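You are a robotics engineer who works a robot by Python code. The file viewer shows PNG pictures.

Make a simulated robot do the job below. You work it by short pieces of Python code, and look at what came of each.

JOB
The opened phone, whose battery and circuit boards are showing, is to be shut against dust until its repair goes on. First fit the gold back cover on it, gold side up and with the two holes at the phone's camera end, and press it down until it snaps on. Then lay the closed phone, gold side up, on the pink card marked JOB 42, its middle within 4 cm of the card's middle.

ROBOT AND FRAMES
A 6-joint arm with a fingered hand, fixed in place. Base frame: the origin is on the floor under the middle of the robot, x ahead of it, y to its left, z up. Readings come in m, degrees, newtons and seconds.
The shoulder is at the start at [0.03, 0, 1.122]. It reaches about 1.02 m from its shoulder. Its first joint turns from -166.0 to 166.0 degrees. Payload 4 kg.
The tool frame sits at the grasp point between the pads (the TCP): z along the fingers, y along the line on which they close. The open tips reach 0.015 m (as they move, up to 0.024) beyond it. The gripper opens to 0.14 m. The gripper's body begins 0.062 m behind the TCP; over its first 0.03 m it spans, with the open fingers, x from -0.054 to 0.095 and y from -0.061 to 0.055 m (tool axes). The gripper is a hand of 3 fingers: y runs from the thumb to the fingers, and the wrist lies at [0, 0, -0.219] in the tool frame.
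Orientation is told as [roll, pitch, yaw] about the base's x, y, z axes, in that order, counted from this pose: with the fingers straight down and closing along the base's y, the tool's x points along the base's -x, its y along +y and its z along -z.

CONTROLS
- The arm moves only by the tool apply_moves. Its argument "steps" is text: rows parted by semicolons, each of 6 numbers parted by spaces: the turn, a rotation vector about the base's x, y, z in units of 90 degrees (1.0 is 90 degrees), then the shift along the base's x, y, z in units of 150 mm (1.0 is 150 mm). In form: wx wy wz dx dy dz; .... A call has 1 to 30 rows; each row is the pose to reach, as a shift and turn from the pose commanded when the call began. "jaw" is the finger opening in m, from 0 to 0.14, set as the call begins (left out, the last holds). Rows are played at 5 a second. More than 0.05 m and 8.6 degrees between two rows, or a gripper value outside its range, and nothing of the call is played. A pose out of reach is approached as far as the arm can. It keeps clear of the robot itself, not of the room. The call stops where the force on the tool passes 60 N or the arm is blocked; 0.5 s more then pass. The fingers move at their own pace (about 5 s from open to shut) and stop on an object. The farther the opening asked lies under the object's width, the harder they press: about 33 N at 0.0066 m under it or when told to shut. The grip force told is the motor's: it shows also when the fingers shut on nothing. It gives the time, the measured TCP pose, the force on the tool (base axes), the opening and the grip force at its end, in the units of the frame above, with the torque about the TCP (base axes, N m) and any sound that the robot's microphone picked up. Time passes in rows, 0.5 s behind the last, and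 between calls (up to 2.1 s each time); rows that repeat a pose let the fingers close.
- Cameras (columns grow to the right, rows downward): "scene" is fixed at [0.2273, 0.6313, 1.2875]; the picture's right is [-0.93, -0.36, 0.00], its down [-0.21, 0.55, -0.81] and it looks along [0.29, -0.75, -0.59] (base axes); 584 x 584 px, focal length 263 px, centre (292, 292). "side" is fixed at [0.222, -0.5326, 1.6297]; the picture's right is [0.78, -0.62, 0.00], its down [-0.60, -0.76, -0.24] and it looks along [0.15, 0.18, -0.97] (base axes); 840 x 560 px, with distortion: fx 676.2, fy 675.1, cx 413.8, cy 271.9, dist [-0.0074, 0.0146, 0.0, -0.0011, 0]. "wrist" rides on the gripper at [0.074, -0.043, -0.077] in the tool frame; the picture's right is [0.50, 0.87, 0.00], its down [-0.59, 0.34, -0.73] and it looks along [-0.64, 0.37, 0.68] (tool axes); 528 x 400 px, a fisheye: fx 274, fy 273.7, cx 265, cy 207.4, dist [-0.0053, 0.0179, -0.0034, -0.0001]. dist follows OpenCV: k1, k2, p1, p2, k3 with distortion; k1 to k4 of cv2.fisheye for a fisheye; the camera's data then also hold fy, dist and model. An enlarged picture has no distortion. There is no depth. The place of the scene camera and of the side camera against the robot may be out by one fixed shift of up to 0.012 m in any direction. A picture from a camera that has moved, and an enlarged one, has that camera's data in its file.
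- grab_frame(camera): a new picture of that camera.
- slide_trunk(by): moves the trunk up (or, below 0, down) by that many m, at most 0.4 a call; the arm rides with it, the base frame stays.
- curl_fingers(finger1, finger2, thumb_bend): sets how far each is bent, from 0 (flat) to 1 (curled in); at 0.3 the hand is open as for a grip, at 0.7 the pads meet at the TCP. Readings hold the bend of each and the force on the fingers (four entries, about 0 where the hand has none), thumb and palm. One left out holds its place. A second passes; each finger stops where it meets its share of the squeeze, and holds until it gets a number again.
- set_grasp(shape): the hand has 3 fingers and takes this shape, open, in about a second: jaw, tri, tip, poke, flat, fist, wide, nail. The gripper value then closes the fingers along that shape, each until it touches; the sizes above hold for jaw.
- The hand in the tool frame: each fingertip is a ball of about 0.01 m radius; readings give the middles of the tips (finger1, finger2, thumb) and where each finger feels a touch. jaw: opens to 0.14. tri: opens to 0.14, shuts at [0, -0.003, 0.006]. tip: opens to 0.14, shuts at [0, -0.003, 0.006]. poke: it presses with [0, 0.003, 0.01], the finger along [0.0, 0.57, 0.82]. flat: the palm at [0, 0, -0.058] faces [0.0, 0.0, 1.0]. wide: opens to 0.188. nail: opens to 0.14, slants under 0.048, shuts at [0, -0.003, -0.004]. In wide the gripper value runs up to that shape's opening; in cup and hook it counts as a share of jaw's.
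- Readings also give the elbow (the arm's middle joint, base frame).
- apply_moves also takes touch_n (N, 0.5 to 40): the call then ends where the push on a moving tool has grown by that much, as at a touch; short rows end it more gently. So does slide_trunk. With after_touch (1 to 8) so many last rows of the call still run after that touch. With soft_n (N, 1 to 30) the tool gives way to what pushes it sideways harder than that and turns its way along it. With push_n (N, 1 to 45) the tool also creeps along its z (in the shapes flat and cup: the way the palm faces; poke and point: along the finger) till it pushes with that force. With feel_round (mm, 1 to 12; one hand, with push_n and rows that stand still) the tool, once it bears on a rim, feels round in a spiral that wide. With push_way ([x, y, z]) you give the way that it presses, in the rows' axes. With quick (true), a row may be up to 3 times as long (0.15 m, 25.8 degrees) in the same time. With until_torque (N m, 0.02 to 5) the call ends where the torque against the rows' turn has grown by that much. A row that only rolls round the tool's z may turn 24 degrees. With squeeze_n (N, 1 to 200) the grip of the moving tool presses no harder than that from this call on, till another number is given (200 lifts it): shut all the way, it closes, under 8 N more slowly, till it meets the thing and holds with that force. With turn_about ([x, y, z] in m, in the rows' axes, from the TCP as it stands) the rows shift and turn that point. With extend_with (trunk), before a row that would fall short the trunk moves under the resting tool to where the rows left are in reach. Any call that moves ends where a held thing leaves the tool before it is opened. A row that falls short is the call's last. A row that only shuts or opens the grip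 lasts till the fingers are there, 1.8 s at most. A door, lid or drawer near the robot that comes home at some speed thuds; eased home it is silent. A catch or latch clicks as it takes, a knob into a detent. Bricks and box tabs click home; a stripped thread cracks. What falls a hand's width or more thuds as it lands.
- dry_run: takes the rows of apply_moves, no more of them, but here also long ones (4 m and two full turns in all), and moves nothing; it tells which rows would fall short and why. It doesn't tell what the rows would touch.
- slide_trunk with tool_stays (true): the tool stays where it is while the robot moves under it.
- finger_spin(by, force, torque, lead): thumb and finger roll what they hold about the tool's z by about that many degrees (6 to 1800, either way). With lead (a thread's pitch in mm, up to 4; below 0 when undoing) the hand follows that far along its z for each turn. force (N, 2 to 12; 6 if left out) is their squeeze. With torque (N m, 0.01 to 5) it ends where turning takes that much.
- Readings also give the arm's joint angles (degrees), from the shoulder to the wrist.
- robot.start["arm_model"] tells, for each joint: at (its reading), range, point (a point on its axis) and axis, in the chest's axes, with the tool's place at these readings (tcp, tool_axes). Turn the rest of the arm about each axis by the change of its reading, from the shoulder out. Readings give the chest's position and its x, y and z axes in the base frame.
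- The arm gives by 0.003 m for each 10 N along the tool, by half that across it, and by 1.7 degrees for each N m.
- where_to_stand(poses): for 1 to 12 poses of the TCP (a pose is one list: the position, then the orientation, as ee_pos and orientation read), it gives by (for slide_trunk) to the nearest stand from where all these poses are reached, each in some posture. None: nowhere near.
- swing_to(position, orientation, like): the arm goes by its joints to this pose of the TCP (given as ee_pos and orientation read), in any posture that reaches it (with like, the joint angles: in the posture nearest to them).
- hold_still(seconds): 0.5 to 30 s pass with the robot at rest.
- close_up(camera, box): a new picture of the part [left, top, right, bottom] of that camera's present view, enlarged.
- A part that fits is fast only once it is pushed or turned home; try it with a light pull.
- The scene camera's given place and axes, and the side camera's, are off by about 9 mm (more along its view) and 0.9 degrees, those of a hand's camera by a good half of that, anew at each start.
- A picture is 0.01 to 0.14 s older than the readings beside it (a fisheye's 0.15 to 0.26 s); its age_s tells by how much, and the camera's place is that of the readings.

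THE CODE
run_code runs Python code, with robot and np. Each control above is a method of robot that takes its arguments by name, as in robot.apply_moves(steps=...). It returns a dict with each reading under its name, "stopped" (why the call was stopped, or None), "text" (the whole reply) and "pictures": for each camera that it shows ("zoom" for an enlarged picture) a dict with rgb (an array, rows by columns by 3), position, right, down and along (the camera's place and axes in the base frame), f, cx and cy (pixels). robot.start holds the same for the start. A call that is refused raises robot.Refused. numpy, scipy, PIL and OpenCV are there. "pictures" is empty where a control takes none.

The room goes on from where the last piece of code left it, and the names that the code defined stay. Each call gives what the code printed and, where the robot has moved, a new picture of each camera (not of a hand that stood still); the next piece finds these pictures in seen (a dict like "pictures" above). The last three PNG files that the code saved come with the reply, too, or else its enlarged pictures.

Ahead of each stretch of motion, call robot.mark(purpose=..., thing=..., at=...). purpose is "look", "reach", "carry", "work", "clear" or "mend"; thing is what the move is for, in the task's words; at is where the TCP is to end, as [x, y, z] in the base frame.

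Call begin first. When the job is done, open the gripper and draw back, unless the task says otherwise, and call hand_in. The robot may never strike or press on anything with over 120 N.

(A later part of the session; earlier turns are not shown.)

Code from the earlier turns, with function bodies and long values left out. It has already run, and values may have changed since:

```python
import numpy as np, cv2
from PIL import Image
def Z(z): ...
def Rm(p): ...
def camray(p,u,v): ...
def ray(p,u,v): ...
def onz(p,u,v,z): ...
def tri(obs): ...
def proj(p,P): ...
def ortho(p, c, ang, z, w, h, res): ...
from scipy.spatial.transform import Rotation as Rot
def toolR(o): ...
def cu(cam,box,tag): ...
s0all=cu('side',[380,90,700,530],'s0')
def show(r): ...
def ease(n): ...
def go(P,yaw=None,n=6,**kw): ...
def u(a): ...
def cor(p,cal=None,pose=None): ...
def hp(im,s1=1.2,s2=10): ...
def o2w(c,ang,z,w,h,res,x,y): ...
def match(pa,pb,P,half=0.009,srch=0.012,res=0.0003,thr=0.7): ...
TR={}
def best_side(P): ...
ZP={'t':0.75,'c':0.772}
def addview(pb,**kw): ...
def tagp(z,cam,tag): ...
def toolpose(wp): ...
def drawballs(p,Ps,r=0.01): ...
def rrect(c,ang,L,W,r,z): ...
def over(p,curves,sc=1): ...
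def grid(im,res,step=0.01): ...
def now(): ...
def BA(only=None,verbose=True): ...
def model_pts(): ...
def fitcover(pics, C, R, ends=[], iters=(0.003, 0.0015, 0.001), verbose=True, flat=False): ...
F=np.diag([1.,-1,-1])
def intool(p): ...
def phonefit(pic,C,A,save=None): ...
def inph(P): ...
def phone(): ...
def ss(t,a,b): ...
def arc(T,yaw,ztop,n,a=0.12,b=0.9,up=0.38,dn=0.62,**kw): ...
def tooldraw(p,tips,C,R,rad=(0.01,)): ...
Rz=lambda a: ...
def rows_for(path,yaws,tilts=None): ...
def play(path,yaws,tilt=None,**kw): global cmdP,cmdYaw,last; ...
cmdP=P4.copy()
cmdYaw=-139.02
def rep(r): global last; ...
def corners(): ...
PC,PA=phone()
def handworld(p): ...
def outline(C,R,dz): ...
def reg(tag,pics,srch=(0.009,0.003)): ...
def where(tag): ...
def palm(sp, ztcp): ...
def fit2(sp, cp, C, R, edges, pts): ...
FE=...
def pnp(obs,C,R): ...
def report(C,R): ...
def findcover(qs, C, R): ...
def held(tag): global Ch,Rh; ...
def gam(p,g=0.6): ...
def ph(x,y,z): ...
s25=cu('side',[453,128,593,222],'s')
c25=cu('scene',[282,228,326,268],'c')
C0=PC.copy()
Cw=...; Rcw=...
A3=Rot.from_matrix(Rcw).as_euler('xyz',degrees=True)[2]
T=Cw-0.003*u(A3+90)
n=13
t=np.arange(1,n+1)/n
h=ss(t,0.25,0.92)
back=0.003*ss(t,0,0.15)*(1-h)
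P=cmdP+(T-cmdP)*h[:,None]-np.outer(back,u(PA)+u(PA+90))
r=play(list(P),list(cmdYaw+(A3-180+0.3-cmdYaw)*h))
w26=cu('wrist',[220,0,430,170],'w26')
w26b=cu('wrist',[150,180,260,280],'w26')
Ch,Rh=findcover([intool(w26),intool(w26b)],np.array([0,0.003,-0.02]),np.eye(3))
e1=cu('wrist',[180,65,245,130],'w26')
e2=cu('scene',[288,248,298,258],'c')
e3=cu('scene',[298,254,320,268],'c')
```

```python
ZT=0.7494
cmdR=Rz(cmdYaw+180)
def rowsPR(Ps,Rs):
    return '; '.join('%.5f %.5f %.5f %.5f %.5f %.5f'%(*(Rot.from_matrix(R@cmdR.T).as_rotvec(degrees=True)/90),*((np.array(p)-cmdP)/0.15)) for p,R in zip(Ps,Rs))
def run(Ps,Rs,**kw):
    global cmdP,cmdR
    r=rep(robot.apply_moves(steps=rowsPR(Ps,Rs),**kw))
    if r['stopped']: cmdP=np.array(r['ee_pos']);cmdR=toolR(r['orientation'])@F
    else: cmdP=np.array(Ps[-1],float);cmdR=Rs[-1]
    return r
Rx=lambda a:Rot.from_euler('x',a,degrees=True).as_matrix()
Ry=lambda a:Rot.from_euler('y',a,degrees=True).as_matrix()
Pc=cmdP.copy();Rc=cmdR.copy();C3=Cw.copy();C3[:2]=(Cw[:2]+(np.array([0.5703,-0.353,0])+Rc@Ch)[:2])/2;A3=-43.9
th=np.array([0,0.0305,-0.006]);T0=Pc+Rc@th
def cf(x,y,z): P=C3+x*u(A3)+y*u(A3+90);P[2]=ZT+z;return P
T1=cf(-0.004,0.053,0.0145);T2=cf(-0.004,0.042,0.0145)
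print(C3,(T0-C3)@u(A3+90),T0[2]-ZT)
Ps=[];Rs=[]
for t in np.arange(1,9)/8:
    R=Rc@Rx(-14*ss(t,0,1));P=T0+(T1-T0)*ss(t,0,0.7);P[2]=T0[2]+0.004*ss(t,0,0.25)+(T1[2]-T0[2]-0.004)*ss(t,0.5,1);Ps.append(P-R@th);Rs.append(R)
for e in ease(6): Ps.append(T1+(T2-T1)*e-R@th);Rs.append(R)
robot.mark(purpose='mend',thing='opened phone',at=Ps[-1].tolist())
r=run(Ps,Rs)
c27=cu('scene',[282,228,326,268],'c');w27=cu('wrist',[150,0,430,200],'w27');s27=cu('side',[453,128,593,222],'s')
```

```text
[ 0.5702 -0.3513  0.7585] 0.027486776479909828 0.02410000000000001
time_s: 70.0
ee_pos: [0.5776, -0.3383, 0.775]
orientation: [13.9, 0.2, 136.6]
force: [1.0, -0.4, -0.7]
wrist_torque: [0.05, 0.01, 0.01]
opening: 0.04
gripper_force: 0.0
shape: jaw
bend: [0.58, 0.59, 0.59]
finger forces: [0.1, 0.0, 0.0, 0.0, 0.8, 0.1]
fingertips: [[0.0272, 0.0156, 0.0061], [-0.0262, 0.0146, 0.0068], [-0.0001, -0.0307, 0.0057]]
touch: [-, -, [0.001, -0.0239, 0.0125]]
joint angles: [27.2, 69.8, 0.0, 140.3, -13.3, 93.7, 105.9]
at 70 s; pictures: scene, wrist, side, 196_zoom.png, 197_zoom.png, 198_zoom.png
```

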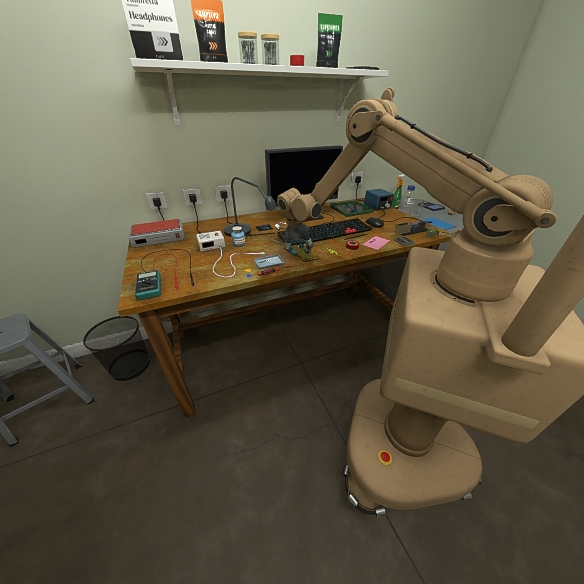

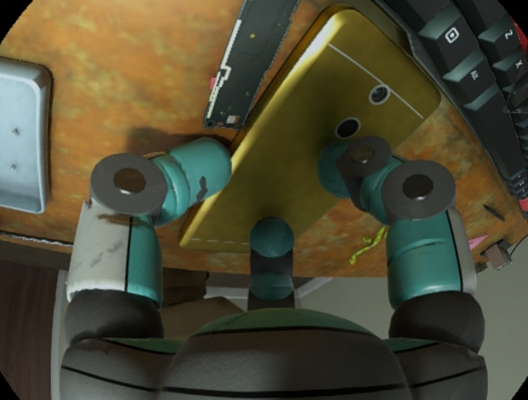

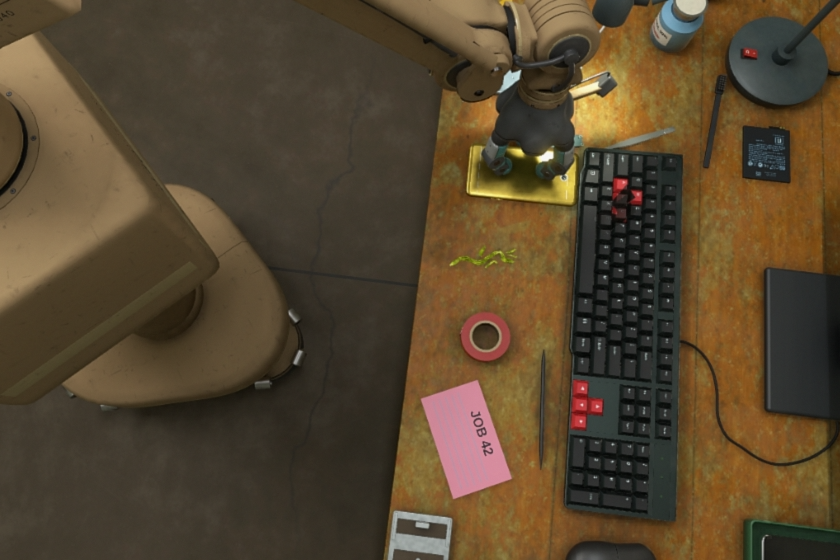

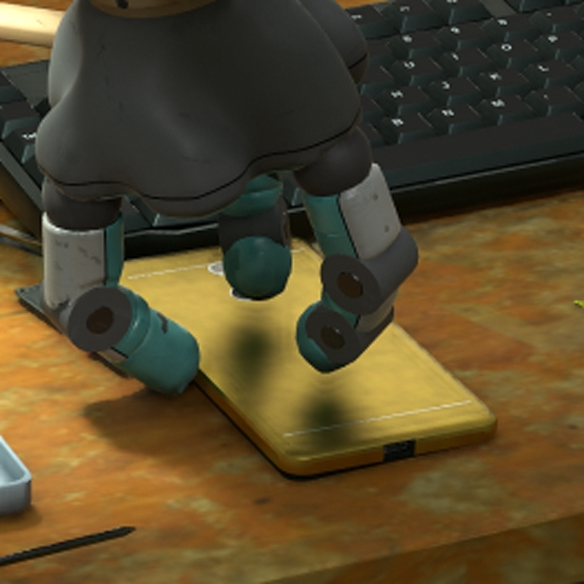

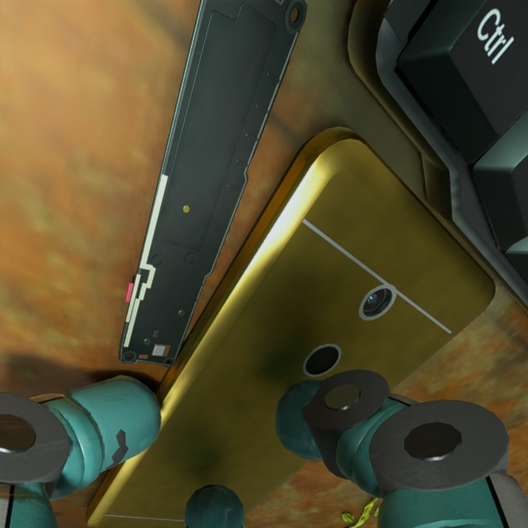

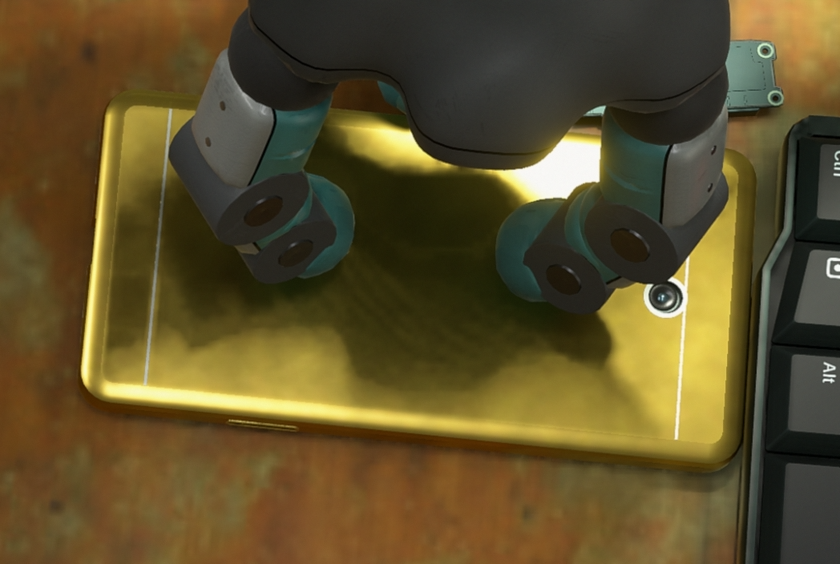

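```python
C3=C3-0.0035*u(A3+90)
T0=cmdP+cmdR@th;T1=cf(0.0,0.028,0.0235);Ps=[];Rs=[]
for t in np.arange(1,9)/8:
    R=Rc@Rx(-14*(1-ss(t,0,1)));P=T0+(T1-T0)*ss(t,0.35,1)+0.002*np.sin(np.pi*min(t/0.5,1))*u(A3+90);P[2]=T0[2]+(T1[2]+0.002-T0[2])*ss(t,0.03,0.55)-0.002*ss(t,0.7,1);Ps.append(P-R@th);Rs.append(R)
robot.mark(purpose='reach',thing='gold back cover',at=Ps[-1].tolist())
r=run(Ps,Rs)
robot.mark(purpose='work',thing='gold back cover',at=[float(cmdP[0]),float(cmdP[1]),0.775])
r=run([cmdP]*9,[cmdR]*9,push_n=15)
cmdP[2]=r['ee_pos'][2]
w28=cu('wrist',[220,0,430,170],'w28');w28b=cu('wrist',[150,180,260,280],'w28')
Ch,Rh=findcover([intool(w28),intool(w28b)],np.array([0,0.003,-0.017]),np.eye(3))
c28=cu('scene',[282,228,326,268],'c')
```

```text
time_s: 72.1
ee_pos: [0.566, -0.3542, 0.7778]
orientation: [0.0, 0.4, 136.4]
force: [-0.3, -0.4, -0.8]
wrist_torque: [0.01, -0.01, -0.04]
opening: 0.0397
gripper_force: 0.1
shape: jaw
bend: [0.58, 0.59, 0.59]
finger forces: [0.1, 0.0, 0.0, 0.0, 0.1, 0.0]
fingertips: [[0.0272, 0.0156, 0.0061], [-0.0262, 0.0146, 0.0068], [0.0002, -0.0299, 0.0069]]
joint angles: [33.5, 67.2, 0.0, 142.2, -0.1, 89.6, 100.1] 

time_s: 74.4
ee_pos: [0.5659, -0.3558, 0.773]
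orientation: [-0.7, 0.1, 136.4]
force: [0.8, -1.4, 16.3]
mean force: [0.77, 0.0, 11.71]
wrist_torque: [0.14, -0.21, -0.02]
opening: 0.0396
gripper_force: 0.0
shape: jaw
bend: [0.62, 0.62, 0.59]
finger forces: [2.3, 1.7, 0.0, 0.0, 13.7, 0.0]
fingertips: [[0.0246, 0.0142, 0.0045], [-0.0226, 0.0136, 0.0034], [0.0001, -0.0261, 0.0035]]
touch: [[0.0173, 0.017, 0.0147], [-0.0165, 0.0174, 0.0152], [-0.0006, -0.0264, 0.0166]]
joint angles: [33.7, 68.1, 0.0, 142.3, 0.6, 89.9, 99.8]
heard: snap 

n [19 24 28 26] med 0.005527721442165565 dr [-0.026   0.0018] C [-0.0012  0.0008 -0.0152] rpy [-0.8766 -0.4272 -0.8285]
at 76 s; pictures: scene, wrist, side, 202_zoom.png, 203_zoom.png, 204_zoom.png
```

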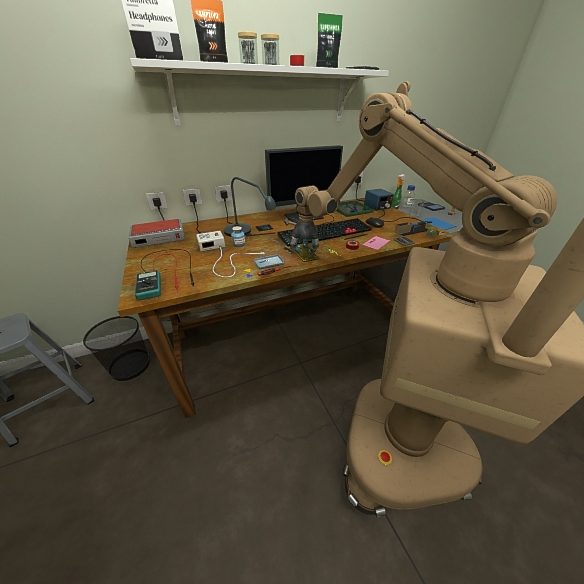

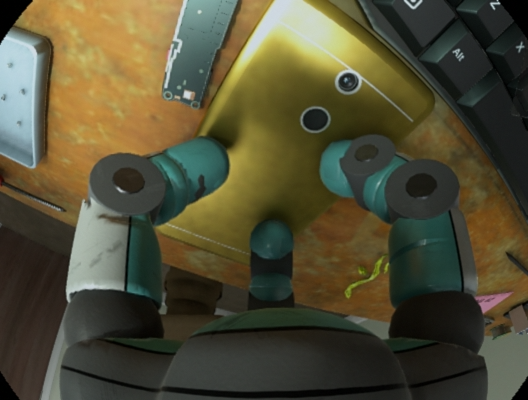

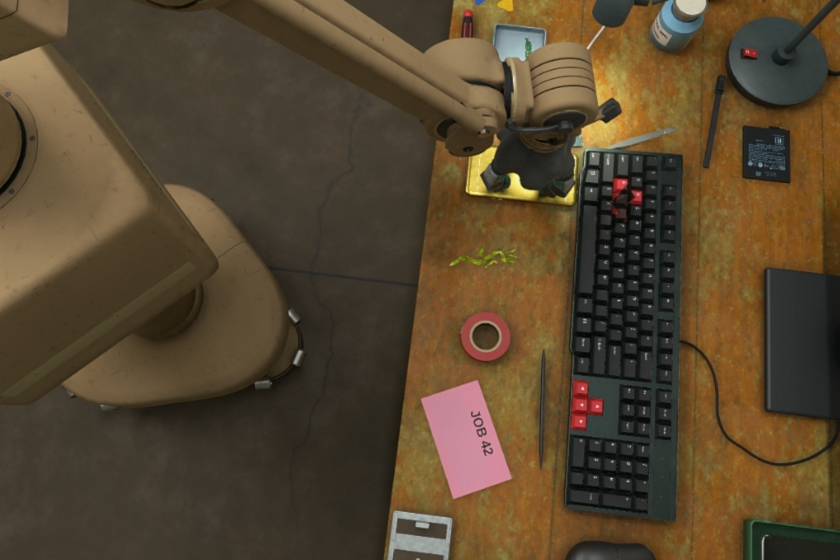

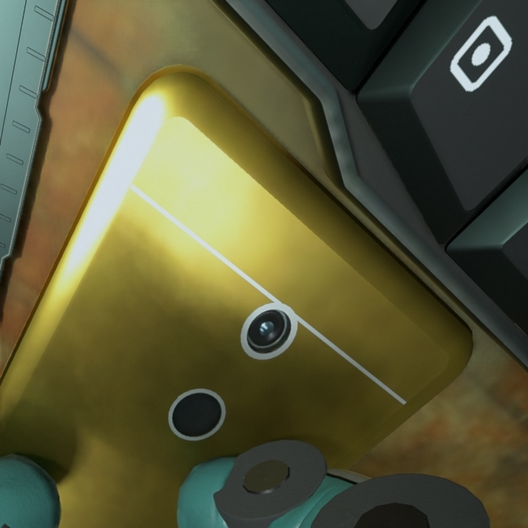

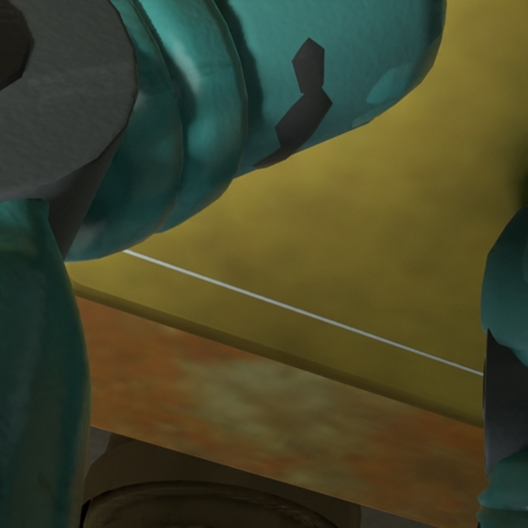

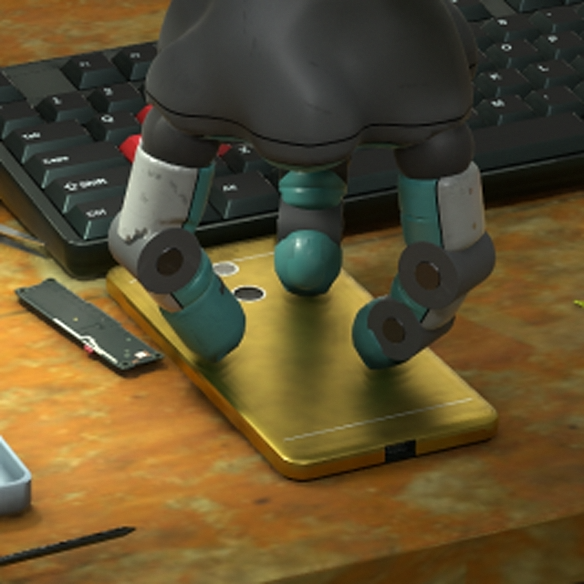

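```python
im=ortho(cor(s0all),[0.33,-0.40],-45.5,ZP['t'],0.08,0.5,0.0004);Rd=im[:,:,0].astype(float)-im[:,:,2]
pts=[]
for y in range(100,1200,40):
    g=np.gradient(cv2.GaussianBlur(Rd[y-8:y+8].mean(0)[None],(0,0),1.2)[0]);x=g[40:160].argmax()+40;pts.append(o2w([0.33,-0.40],-45.5,ZT,0.08,0.5,0.0004,x,y))
pts=np.array(pts);tt=pts@u(44.5);nn=pts@u(-45.5);co=np.polyfit(tt,nn,1);ok=abs(nn-np.polyval(co,tt))<0.002;co=np.polyfit(tt[ok],nn[ok],1)
NA=-45.5-np.degrees(np.arctan(co[0]));N_,T_=u(NA),u(NA+90);NE=(pts[ok]@N_).mean();print('edge',NA,NE,ok.sum(),(pts[ok]@N_).std())
def nt(P): return (np.array([P@N_-NE,P@T_,P[2]-ZT])*1000).round(1)
def tf(n,t,z): return (NE+n/1000)*N_+t/1000*T_+np.array([0,0,ZT+z/1000])
s29=cu('side',[453,128,593,222],'s');s29b=cu('side',[380,230,600,560],'s')
sd=dict(seen['side']);sd['cam']='side';sd['tag']='s';sd=cor(sd)
for nm,xy,z in [('strip near',(450,266),0),('strip far',(519,250),0),('strip lo',(488,268),0),('tape',(485.5,337),.019),('tape edge',(461,337),.019),('driver tip',(464,97),0.003),('tray',(489,92),.012),('tray2',(540,98),.012),('spud',(544,350),0),('spud2',(541,467),0),('grey',(394,511),.01),('grey2',(452,517),.01),('kb',(566,505),.015),('board',(534,146),.003)]: print(nm,nt(onz(sd,*xy,ZP['t']+z)))
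KA,KB,KC=[TR[('m',n)]['P'] for n in 'ABC'];KM=(KA+KC)/2;print('card',KM,[nt(p) for p in (KA,KB,KC,KA+KC-KB,KM)],np.degrees(np.arctan2(*(KB-KA)[1::-1])))
print('phone',nt(C3))
# finger 1 joint discs from stored wrist frames (pixel centres of the two discs)
wf=dict(seen['wrist']);wf['cam']='wrist';wf['tag']='x';q=intool(wf);er=u(-30);el=u(60)
for rr,d1,d2 in ((0.0805,(457,128),(463,186)),(0.0755,(457,131),(479,187)),(0.0715,(453,131),(480,187)),(0.060,(428,136),(467,184)),(0.0575,(430,137),(473,186)),(0.0475,(404,143),(455,184)),(0.030,(363,155),(417,188))):
    out=[]
    for xy,w in ((d1,0.012),(d2,0.013)):
        o,d=ray(q,*xy);X=o+d*(w-o@el)/(d@el);out.append((round(1000*(X@er-rr),1),round(1000*(X[2]+0.006),1)))
    print(rr,out)
```

```text
edge -45.118974570959196 0.5263352094117602 28 0.00014006826283878606
strip near [39.6 11.9  1.2]
strip far [128.9  45.4   1.2]
strip lo [90.1 15.4  1.2]
tape [ 94.  -80.2  20.2]
tape edge [ 63.1 -84.1  20.2]
driver tip [ 32.  259.7   4.2]
tray [ 65.8 266.9  13.2]
tray2 [137.8 266.8  13.2]
spud [172.5 -84.6   1.2]
spud2 [ 180.1 -230.3    1.2]
grey [   6.1 -302.8   11.2]
grey2 [  76.3 -301.1   11.2]
kb [ 210.6 -270.4   16.2]
board [136.4 197.2   4.2]
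card [ 0.2835 -0.5782  0.7527] [array([  21.9, -165.7,    3.3]), array([  76.2, -280.7,    3.3]), array([ 144.9, -248.6,    3.3]), array([  90.6, -133.5,    3.3]), array([  83.4, -207.1,    3.3])] -109.86206892388884
phone [125.  152.6   9.1]
0.0805 [(np.float64(-4.7), np.float64(14.4)), (np.float64(-15.8), np.float64(38.2))]
0.0755 [(np.float64(-0.5), np.float64(15.8)), (np.float64(-6.7), np.float64(40.4))]
0.0715 [(np.float64(2.3), np.float64(15.1)), (np.float64(-2.5), np.float64(40.5))]
0.06 [(np.float64(4.9), np.float64(13.1)), (np.float64(6.1), np.float64(38.0))]
0.0575 [(np.float64(7.8), np.float64(14.0)), (np.float64(9.9), np.float64(39.4))]
0.0475 [(np.float64(8.6), np.float64(12.2)), (np.float64(15.5), np.float64(36.5))]
0.03 [(np.float64(11.3), np.float64(10.5)), (np.float64(22.4), np.float64(33.1))]
at 77 s; pictures: 206_zoom.png, 207_zoom.png
```

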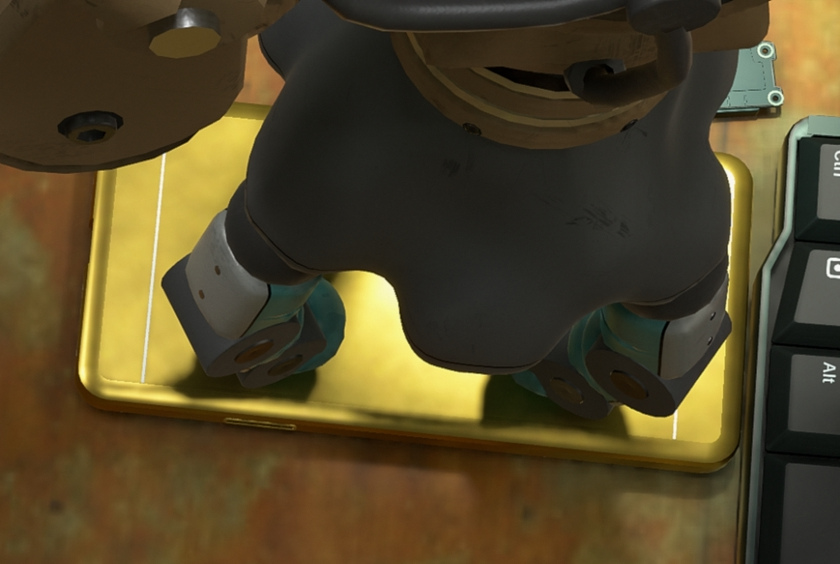

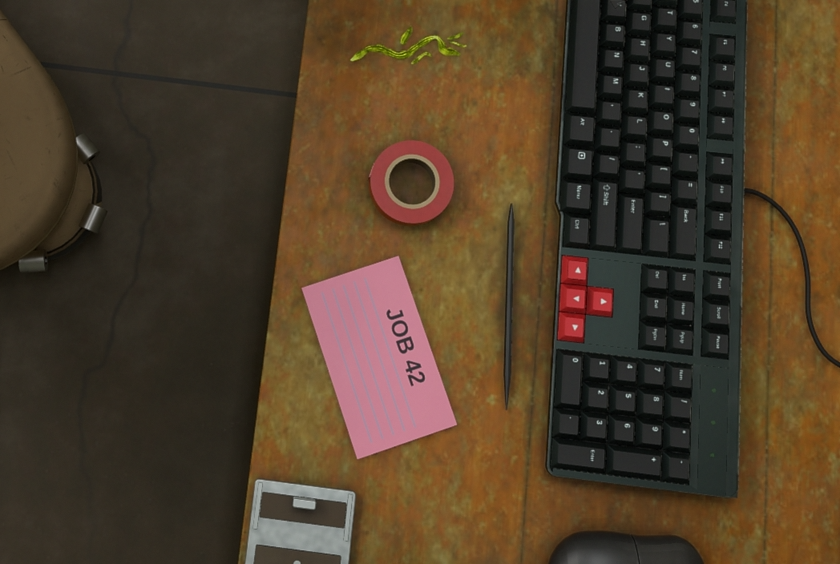

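```python
C4,R4c=pnp([(cor(s29),'br',143,382),(cor(s29),'tr',674,439),(cor(c28),'bl',285,439),(cor(c28),'br',472,399),(cor(c28),'big',248,294)],cf(0,0,0.008),Rz(A3))
zc=ZP['t']+0.0068;a_,b_=onz(cor(s29),143,382,zc),onz(cor(s29),674,439,zc);A4=np.degrees(np.arctan2(*(b_-a_)[1::-1]));C4b=(a_+b_)/2+0.0336*u(A4+90)
print(nt(C4),Rot.from_matrix(R4c).as_euler('xyz',degrees=True),nt(C4b),A4,np.linalg.norm(b_-a_))
C4=C4b
T=C4-0.033*u(A4);T[2]=0.808
robot.mark(purpose='reach',thing='closed phone',at=[float(T[0]),float(T[1]),0.7685])
cmdP[2]=0.772;y0=Rot.from_matrix(cmdR).as_euler('xyz',degrees=True)[2]
n=19;t=np.arange(1,n+1)/n;h=ss(t,0.12,1)
P=cmdP+(T-cmdP)*h[:,None];P[:,2]=cmdP[2]+(T[2]-cmdP[2])*np.sin(np.pi/2*np.clip(t/0.7,0,1))
r=run(list(P),[Rz(y0+(A4+90-y0)*x) for x in h],jaw=0.105)
w30=cu('wrist',[130,0,420,260],'w30')
```

```text
[-2.   1.3  0.5  0.4 -1.1  0.  -0.6 -1.2 -1.5 -0.1]
[123.5 152.1   9.1] [  0.0009   0.3279 -44.1722] [124.  152.8   8. ] -44.43172625791622 0.12071908793532539
time_s: 80.8
ee_pos: [0.544, -0.33, 0.8042]
orientation: [-0.3, 0.3, -134.6]
force: [-0.2, 0.6, -0.4]
wrist_torque: [0.0, 0.02, -0.02]
opening: 0.1061
gripper_force: 0.1
shape: jaw
bend: [0.4, 0.4, 0.4]
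finger forces: [0.0, 0.0, 0.0, 0.0, 0.0, 0.0]
fingertips: [[0.0551, 0.0318, 0.0057], [-0.0543, 0.0305, 0.0064], [-0.0004, -0.0619, 0.0068]]
joint angles: [32.8, 61.0, 0.0, 145.0, 0.2, 90.3, 11.8]
at 81 s; pictures: scene, wrist, side, 209_zoom.png
```

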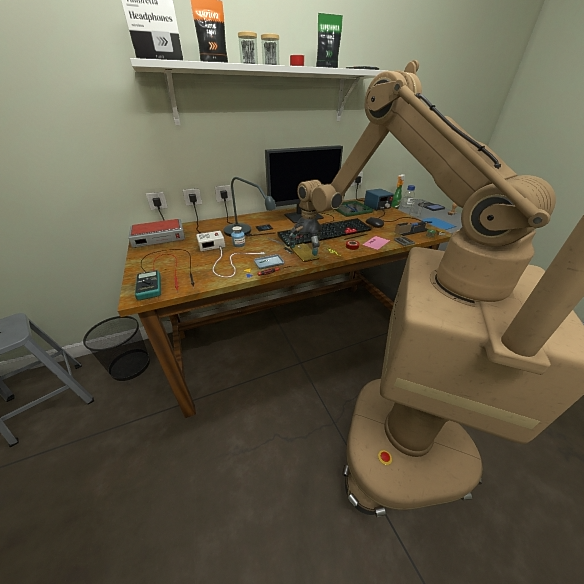

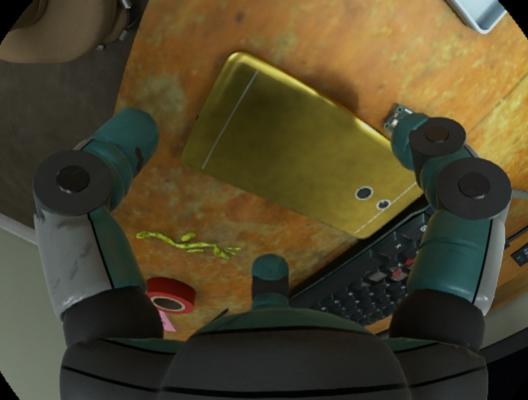

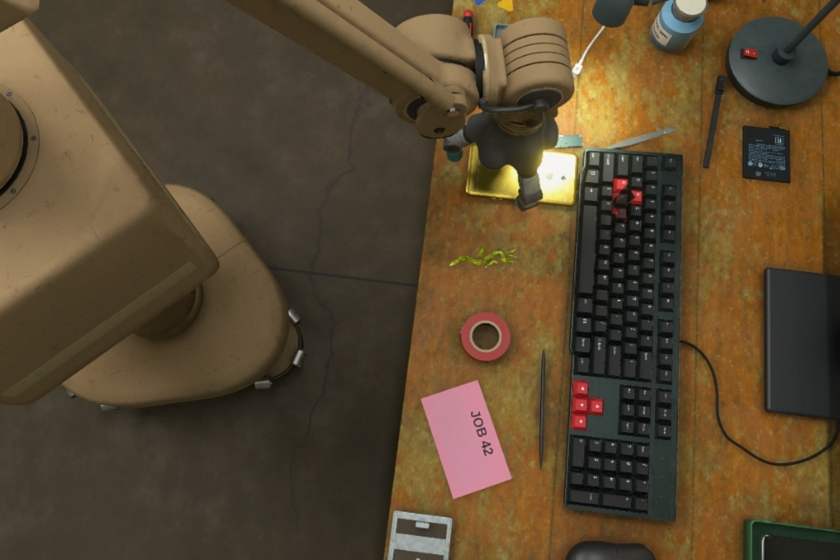

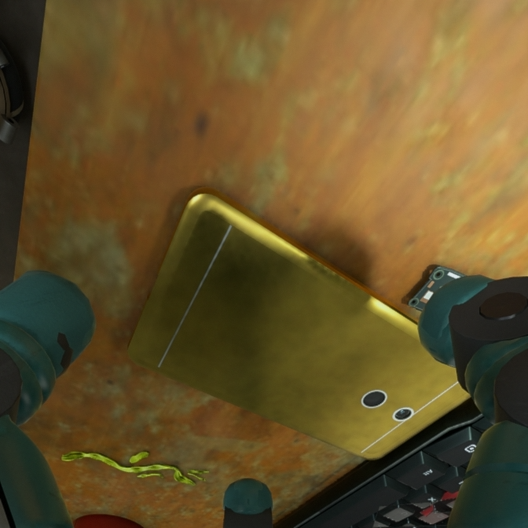

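```python
q=intool(w30)
Ch,Rh=pnp([(q,'bl',231,226),(q,'br',159,366),(q,'big',374,399),(q,'small',403,415),(q,'tr',361,449)],np.array([0,-0.033,-0.047]),Rz(-90))
Ch,Rh=fitcover([q],Ch,Rh,iters=(0.0015,0.001),ends=[(q,231,226,FE['bl']),(q,159,366,FE['br'])]);print(now()[0],cmdP)
r=rep(robot.slide_trunk(by=-0.0345,touch_n=4));print(r['chest position'])
print(now()[0])
def held(tag,boxes=([150,20,330,210],[300,150,430,280])):
    global Ch,Rh
    ps=[cu('wrist',b,tag) for b in boxes]
    Ch,Rh=findcover([intool(p) for p in ps],Ch,Rh);return ps
Ch=Ch+[0,0,0.0345];ps=held('w31')
```

```text
[ 0.2  0.6 -0.6 -0.6  0.3 -0.1  0.2 -1.1 -0.2  1.1]
n [17 24 12 33 12] med 0.017812402948361172 dr [-0.0218  0.0259] C [-0.0005 -0.0335 -0.0446] rpy [  0.2294  -0.5349 -89.3728]
[ 0.5423 -0.3295  0.8031] [ 0.5436 -0.3299  0.808 ]
time_s: 83.5
ee_pos: [0.5427, -0.3301, 0.7705]
orientation: [-0.3, 0.3, -134.7]
force: [-0.1, 0.5, -0.1]
wrist_torque: [0.0, 0.02, 0.0]
opening: 0.1061
gripper_force: 0.0
shape: jaw
bend: [0.4, 0.4, 0.4]
finger forces: [0.0, 0.0, 0.0, 0.0, 0.0, 0.0]
fingertips: [[0.0551, 0.0318, 0.0057], [-0.0543, 0.0305, 0.0064], [-0.0004, -0.0619, 0.0068]]
joint angles: [32.8, 61.0, 0.0, 145.0, 0.2, 90.3, 11.9] 

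[0.0, -0.0001, 1.0884]
[ 0.5417 -0.3285  0.7686]
n [19 24 22 32] med 0.020052781024334027 dr [-0.0622  0.0032] C [-0.0009 -0.0331 -0.0105] rpy [ -0.2491  -0.246  -89.6728]
at 84 s; pictures: scene, wrist, side, 214_zoom.png, 215_zoom.png
```

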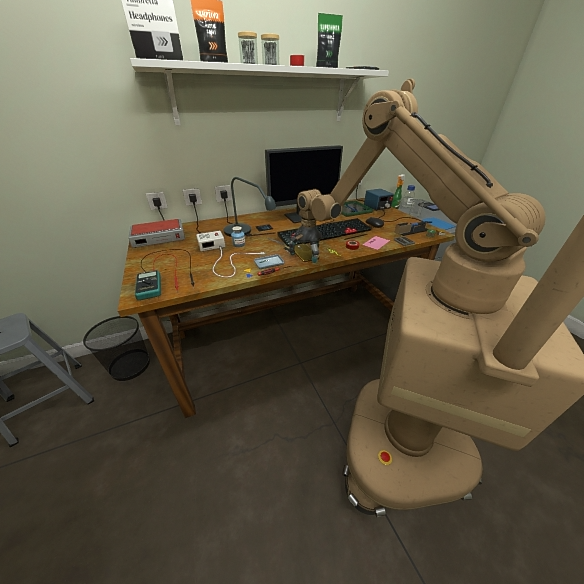

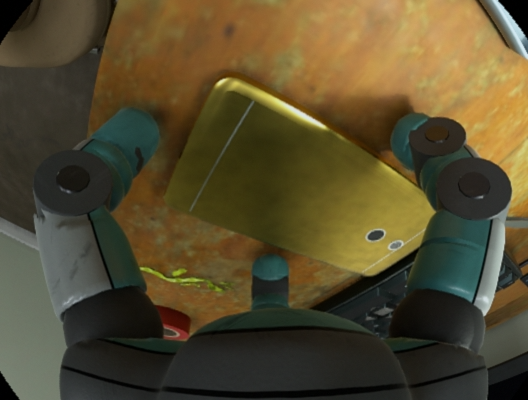

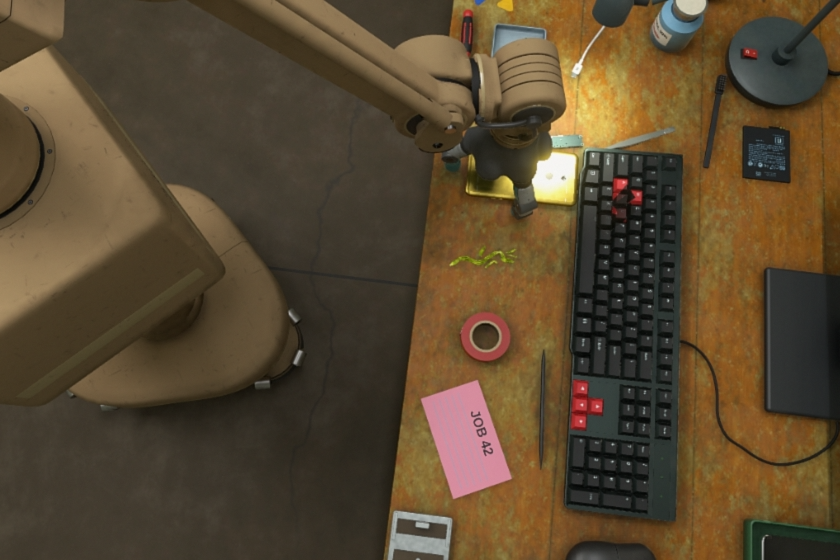

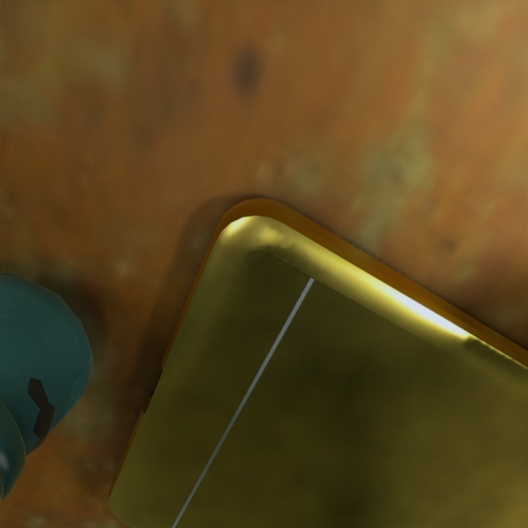

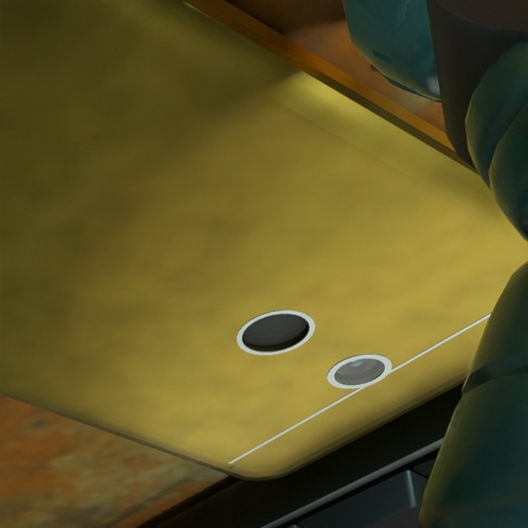

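```python
cmdP=np.array([0.5428,-0.3296,0.7692]);cmdR=Rz(45.4)
def handpose(n,t,z,az,tau,r=0.0495):
    # midpoint of the two finger balls at (n,t,z); az: the phone's heading from the desk's normal; tau: lean over the phone
    R=Rz(NA+90+az)@Rx(tau);return tf(n,t,z)-R@np.array([0,-r/2,-0.006]),R
keys=[(7,100,13.5,0,0),(-18,100,-9,0,0),(-16,100,16,0,0),(10,165,17,-38,25),(37,191,17,-62,54),(75,60,55,-75,40),(83,-175,55,-88,40),(83,-175,13,-88,48)]
PR=[handpose(*k) for k in keys];print([nt(p+R@[0,0,0.219]) for p,R in PR])
print(robot.dry_run(steps=rowsPR(*zip(*PR)))['text'])
robot.mark(purpose='reach',thing='closed phone',at=cmdP.tolist())
r=rep(robot.curl_fingers(finger1=0.478,finger2=0.472))
```

```text
[array([-17.8, 100. , 238.5]), array([-42.8, 100. , 216. ]), array([-40.8, 100. , 241. ]), array([ 67.3, 120.3, 231.4]), array([115.6,  43.1, 169.3]), array([107.5, -61.4, 243.3]), array([  87.4, -300.6,  243.3]), array([  88.3, -325.6,  181.9])]
would fall short: row 2 (row 2: joint 3 at its end (1 is at the shoulder); short by 0.006 m and 0.0 degrees; another posture of the arm reaches the last pose; with extend_with the robot looks for a place from which the rows are in reach)
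fingertips at the last pose, as now bent (base frame): [[0.344, -0.596, 0.758], [0.264, -0.521, 0.758], [0.346, -0.513, 0.828]]
time_s: 84.8
ee_pos: [0.5443, -0.3292, 0.7711]
orientation: [-0.2, 0.2, -134.7]
force: [-0.5, -2.5, 4.4]
mean force: [-0.05, -0.47, 1.16]
wrist_torque: [-0.11, -0.07, 0.01]
opening: 0.0823
gripper_force: 5.7
shape: fingers
bend: [0.48, 0.48, 0.4]
finger forces: [5.3, 6.5, 0.0, 0.1, 0.0, 0.1]
fingertips: [[0.0429, 0.0243, 0.0051], [-0.0434, 0.0249, 0.0049], [-0.0004, -0.0619, 0.0068]]
touch: [[0.0387, 0.0261, 0.0148], [-0.0381, 0.0267, 0.0153], -]
joint angles: [32.8, 60.9, 0.0, 145.0, 0.1, 90.2, 11.9]
at 85 s; pictures: scene, wrist, side
```

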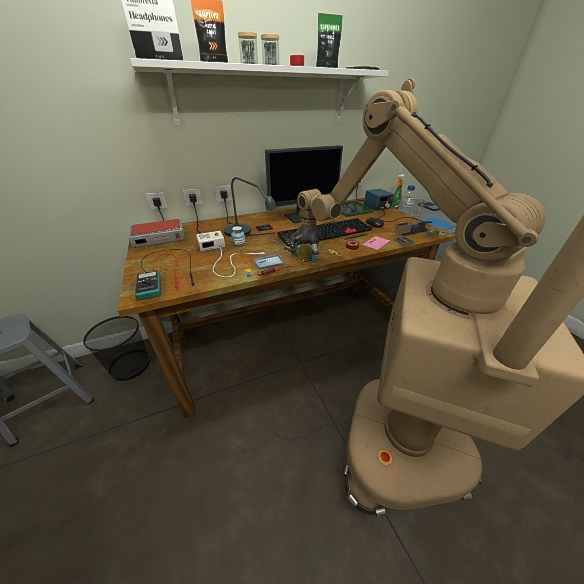

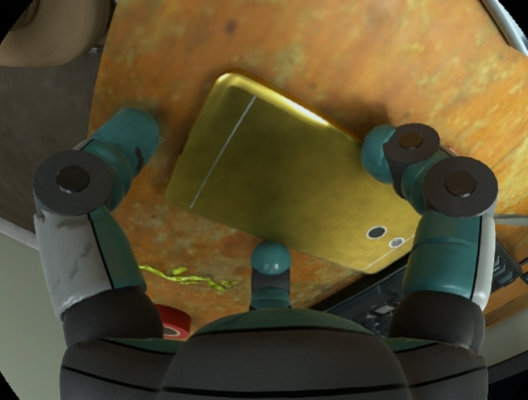

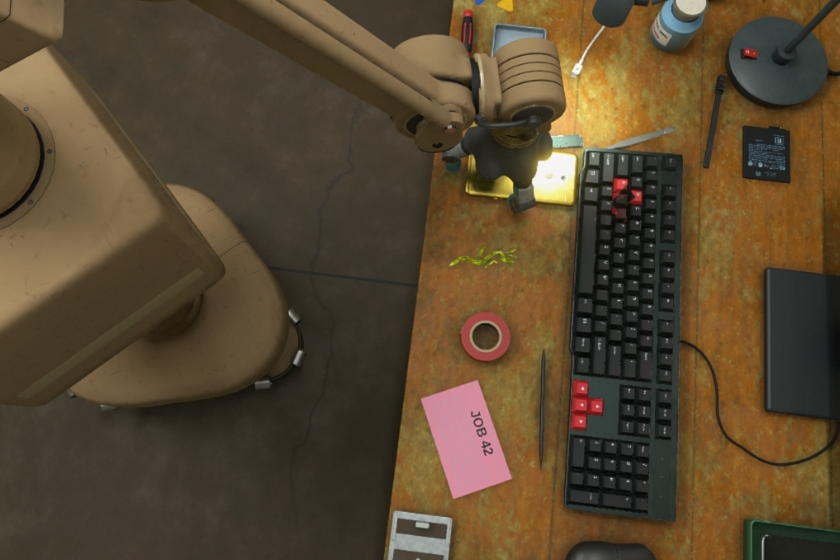

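```python
ps=held('w32');Cn=np.array(r['ee_pos'])+cmdR@Ch;print(nt(Cn))
d=tf(17,105,0)-Cn;d[2]=0;d+=np.array(r['ee_pos'])-cmdP;d[2]=0
robot.mark(purpose='carry',thing='closed phone',at=(cmdP+d).tolist())
r=run([cmdP+d*e for e in ease(14)],[cmdR]*14)
ps=held('w33');print(nt(np.array(r['ee_pos'])+cmdR@Ch))
s33=cu('side',[360,170,510,290],'s');c33=cu('scene',[305,225,360,280],'c')
```

```text
n [19 24 17 33] med 0.017673449262137552 dr [-0.0486  0.0039] C [ 0.0005 -0.0328 -0.0115] rpy [ -0.1133  -0.1814 -89.7321]
[123.8 154.2  10.2]
time_s: 87.9
ee_pos: [0.436, -0.2877, 0.7704]
orientation: [-0.1, 0.0, -134.6]
force: [2.0, -0.4, 4.1]
wrist_torque: [-0.15, 0.0, 0.08]
opening: 0.0822
gripper_force: 5.3
shape: fingers
bend: [0.48, 0.48, 0.4]
finger forces: [5.2, 5.4, 0.0, 0.1, 0.0, 0.0]
fingertips: [[0.0429, 0.0243, 0.0051], [-0.0433, 0.0248, 0.0061], [-0.0004, -0.0619, 0.0068]]
touch: [[0.0384, 0.0275, 0.0163], [-0.0389, 0.0265, 0.0149], -]
joint angles: [35.4, 52.6, 0.0, 161.2, 0.0, 90.0, 9.2] 

n [19 24 17 33] med 0.017527121580540594 dr [-0.0573  0.0001] C [ 0.0002 -0.0339 -0.0124] rpy [  0.1     -0.0687 -89.0192]
[ 19.1 106.4   8.6]
at 88 s; pictures: scene, wrist, side, 224_zoom.png, 225_zoom.png, 226_zoom.png
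```

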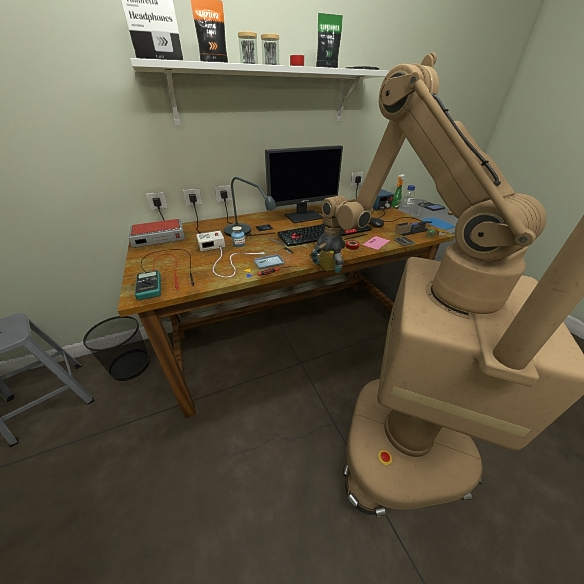

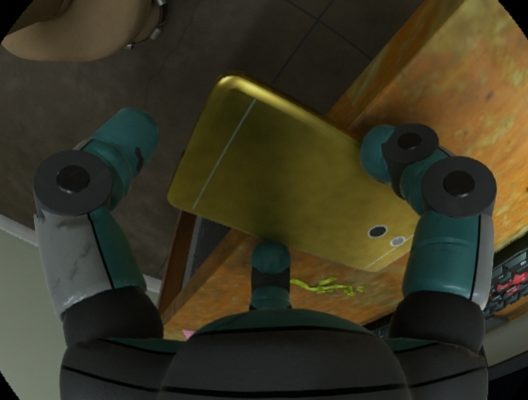

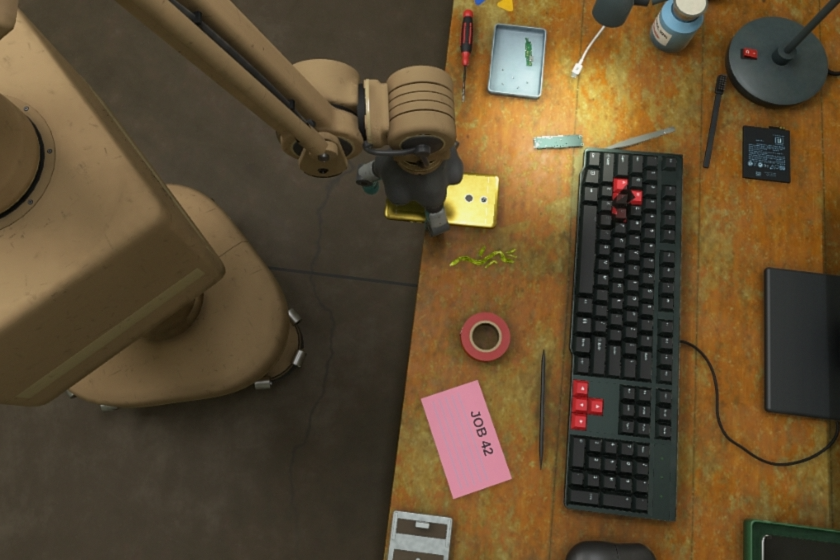

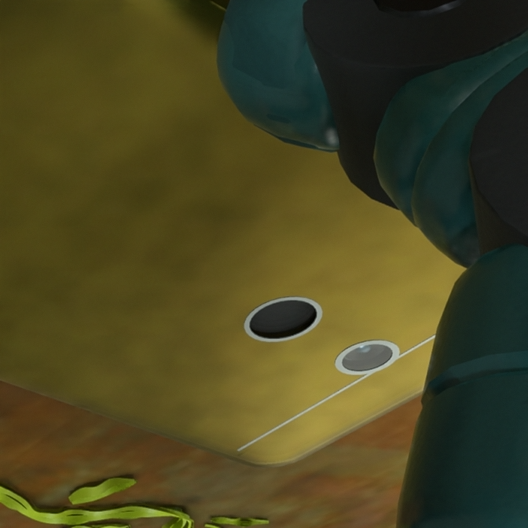

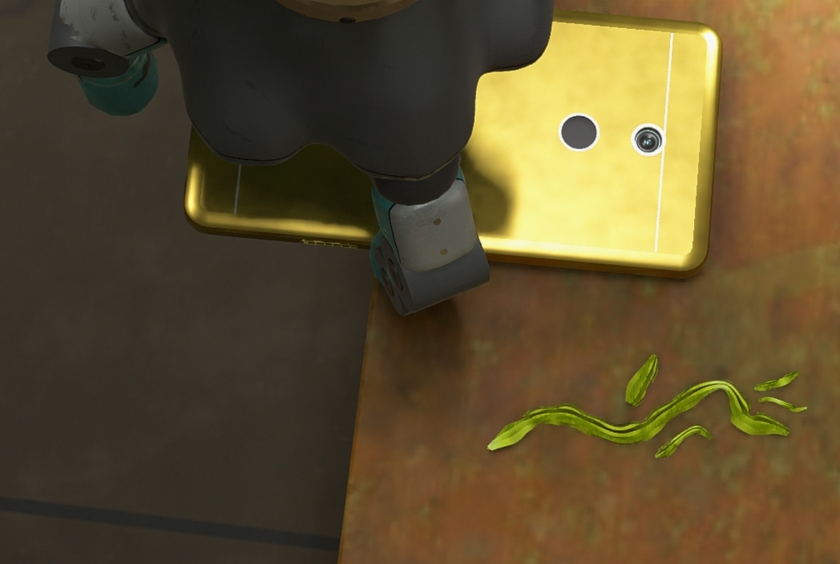

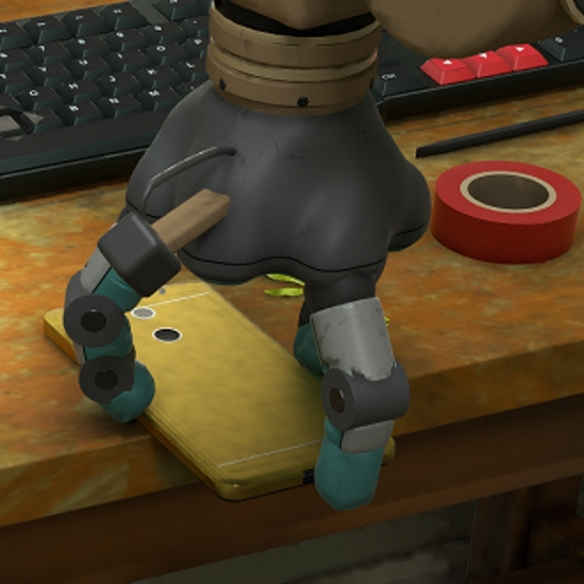

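```python
def sidefit(sp,obs,z=None):
    z=ZP['t']+0.0068 if z is None else z
    X=np.array([onz(cor(sp),a,b,z)[:2] for n,a,b in obs]);M=np.array([FE[n][:2] for n,a,b in obs])
    x=(X-X.mean(0))@[1,1j];m=(M-M.mean(0))@[1,1j];A=np.degrees(np.angle((x*m.conj()).sum()))
    C=np.r_[X.mean(0),z]-Rz(A)@np.r_[M.mean(0),0];print('phone',nt(C),round(A-NA,2));return C,A
C5,A5=sidefit(s33,[('big',579,132),('small',648,140),('tl',672,33),('tr',657,252),('br',237,213)])
d=-(nt(C5)[0]-13.5)/1000*N_
r=run([cmdP+d*e for e in ease(3)],[cmdR]*3)
robot.mark(purpose='reach',thing='closed phone',at=tf(-42,106,-3).tolist())
r=rep(robot.curl_fingers(finger1=0.41,finger2=0.41))
ps=held('w34');print(nt(np.array(r['ee_pos'])+cmdR@Ch),nt(np.array(r['ee_pos'])),nt(cmdP))
s34=cu('side',[360,170,510,290],'s')
```

```text
phone [ 18.6 106.3   8. ] 1.72
time_s: 88.8
ee_pos: [0.4327, -0.2852, 0.773]
orientation: [0.0, 0.0, -134.6]
force: [2.9, -0.9, 5.3]
wrist_torque: [-0.17, -0.02, 0.07]
opening: 0.0821
gripper_force: 5.2
shape: fingers
bend: [0.48, 0.48, 0.4]
finger forces: [4.9, 6.5, 0.0, 0.1, 0.0, 0.0]
fingertips: [[0.0429, 0.0243, 0.0051], [-0.0433, 0.0248, 0.0061], [-0.0004, -0.0619, 0.0068]]
touch: [[0.0392, 0.0281, 0.0166], [-0.0392, 0.0265, 0.0155], -]
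joint angles: [35.3, 52.4, 0.0, 161.9, 0.0, 90.0, 9.3] 

time_s: 89.9
ee_pos: [0.432, -0.2843, 0.7703]
orientation: [-0.4, 0.2, -134.7]
force: [0.2, 0.7, -0.2]
mean force: [0.66, -0.53, 1.11]
wrist_torque: [0.02, 0.03, 0.0]
opening: 0.0929
gripper_force: 0.0
shape: fingers
bend: [0.41, 0.41, 0.4]
finger forces: [0.0, 0.0, 0.1, 0.1, 0.0, 0.0]
fingertips: [[0.0545, 0.0313, 0.0059], [-0.0538, 0.0314, 0.0057], [-0.0004, -0.0619, 0.0068]]
joint angles: [35.5, 52.7, 0.0, 161.9, 0.2, 90.3, 9.3] 

n [19 24 20 31] med 0.020737438286233534 dr [-0.0685  0.0031] C [ 0.0005 -0.0353 -0.0106] rpy [ -0.2238  -0.2405 -88.0161]
[ 15.2 106.4  10.3] [-20.1 105.5  20.9] [-20.9 104.2  19.8]
at 90 s; pictures: scene, wrist, side, 230_zoom.png, 231_zoom.png, 232_zoom.png
```

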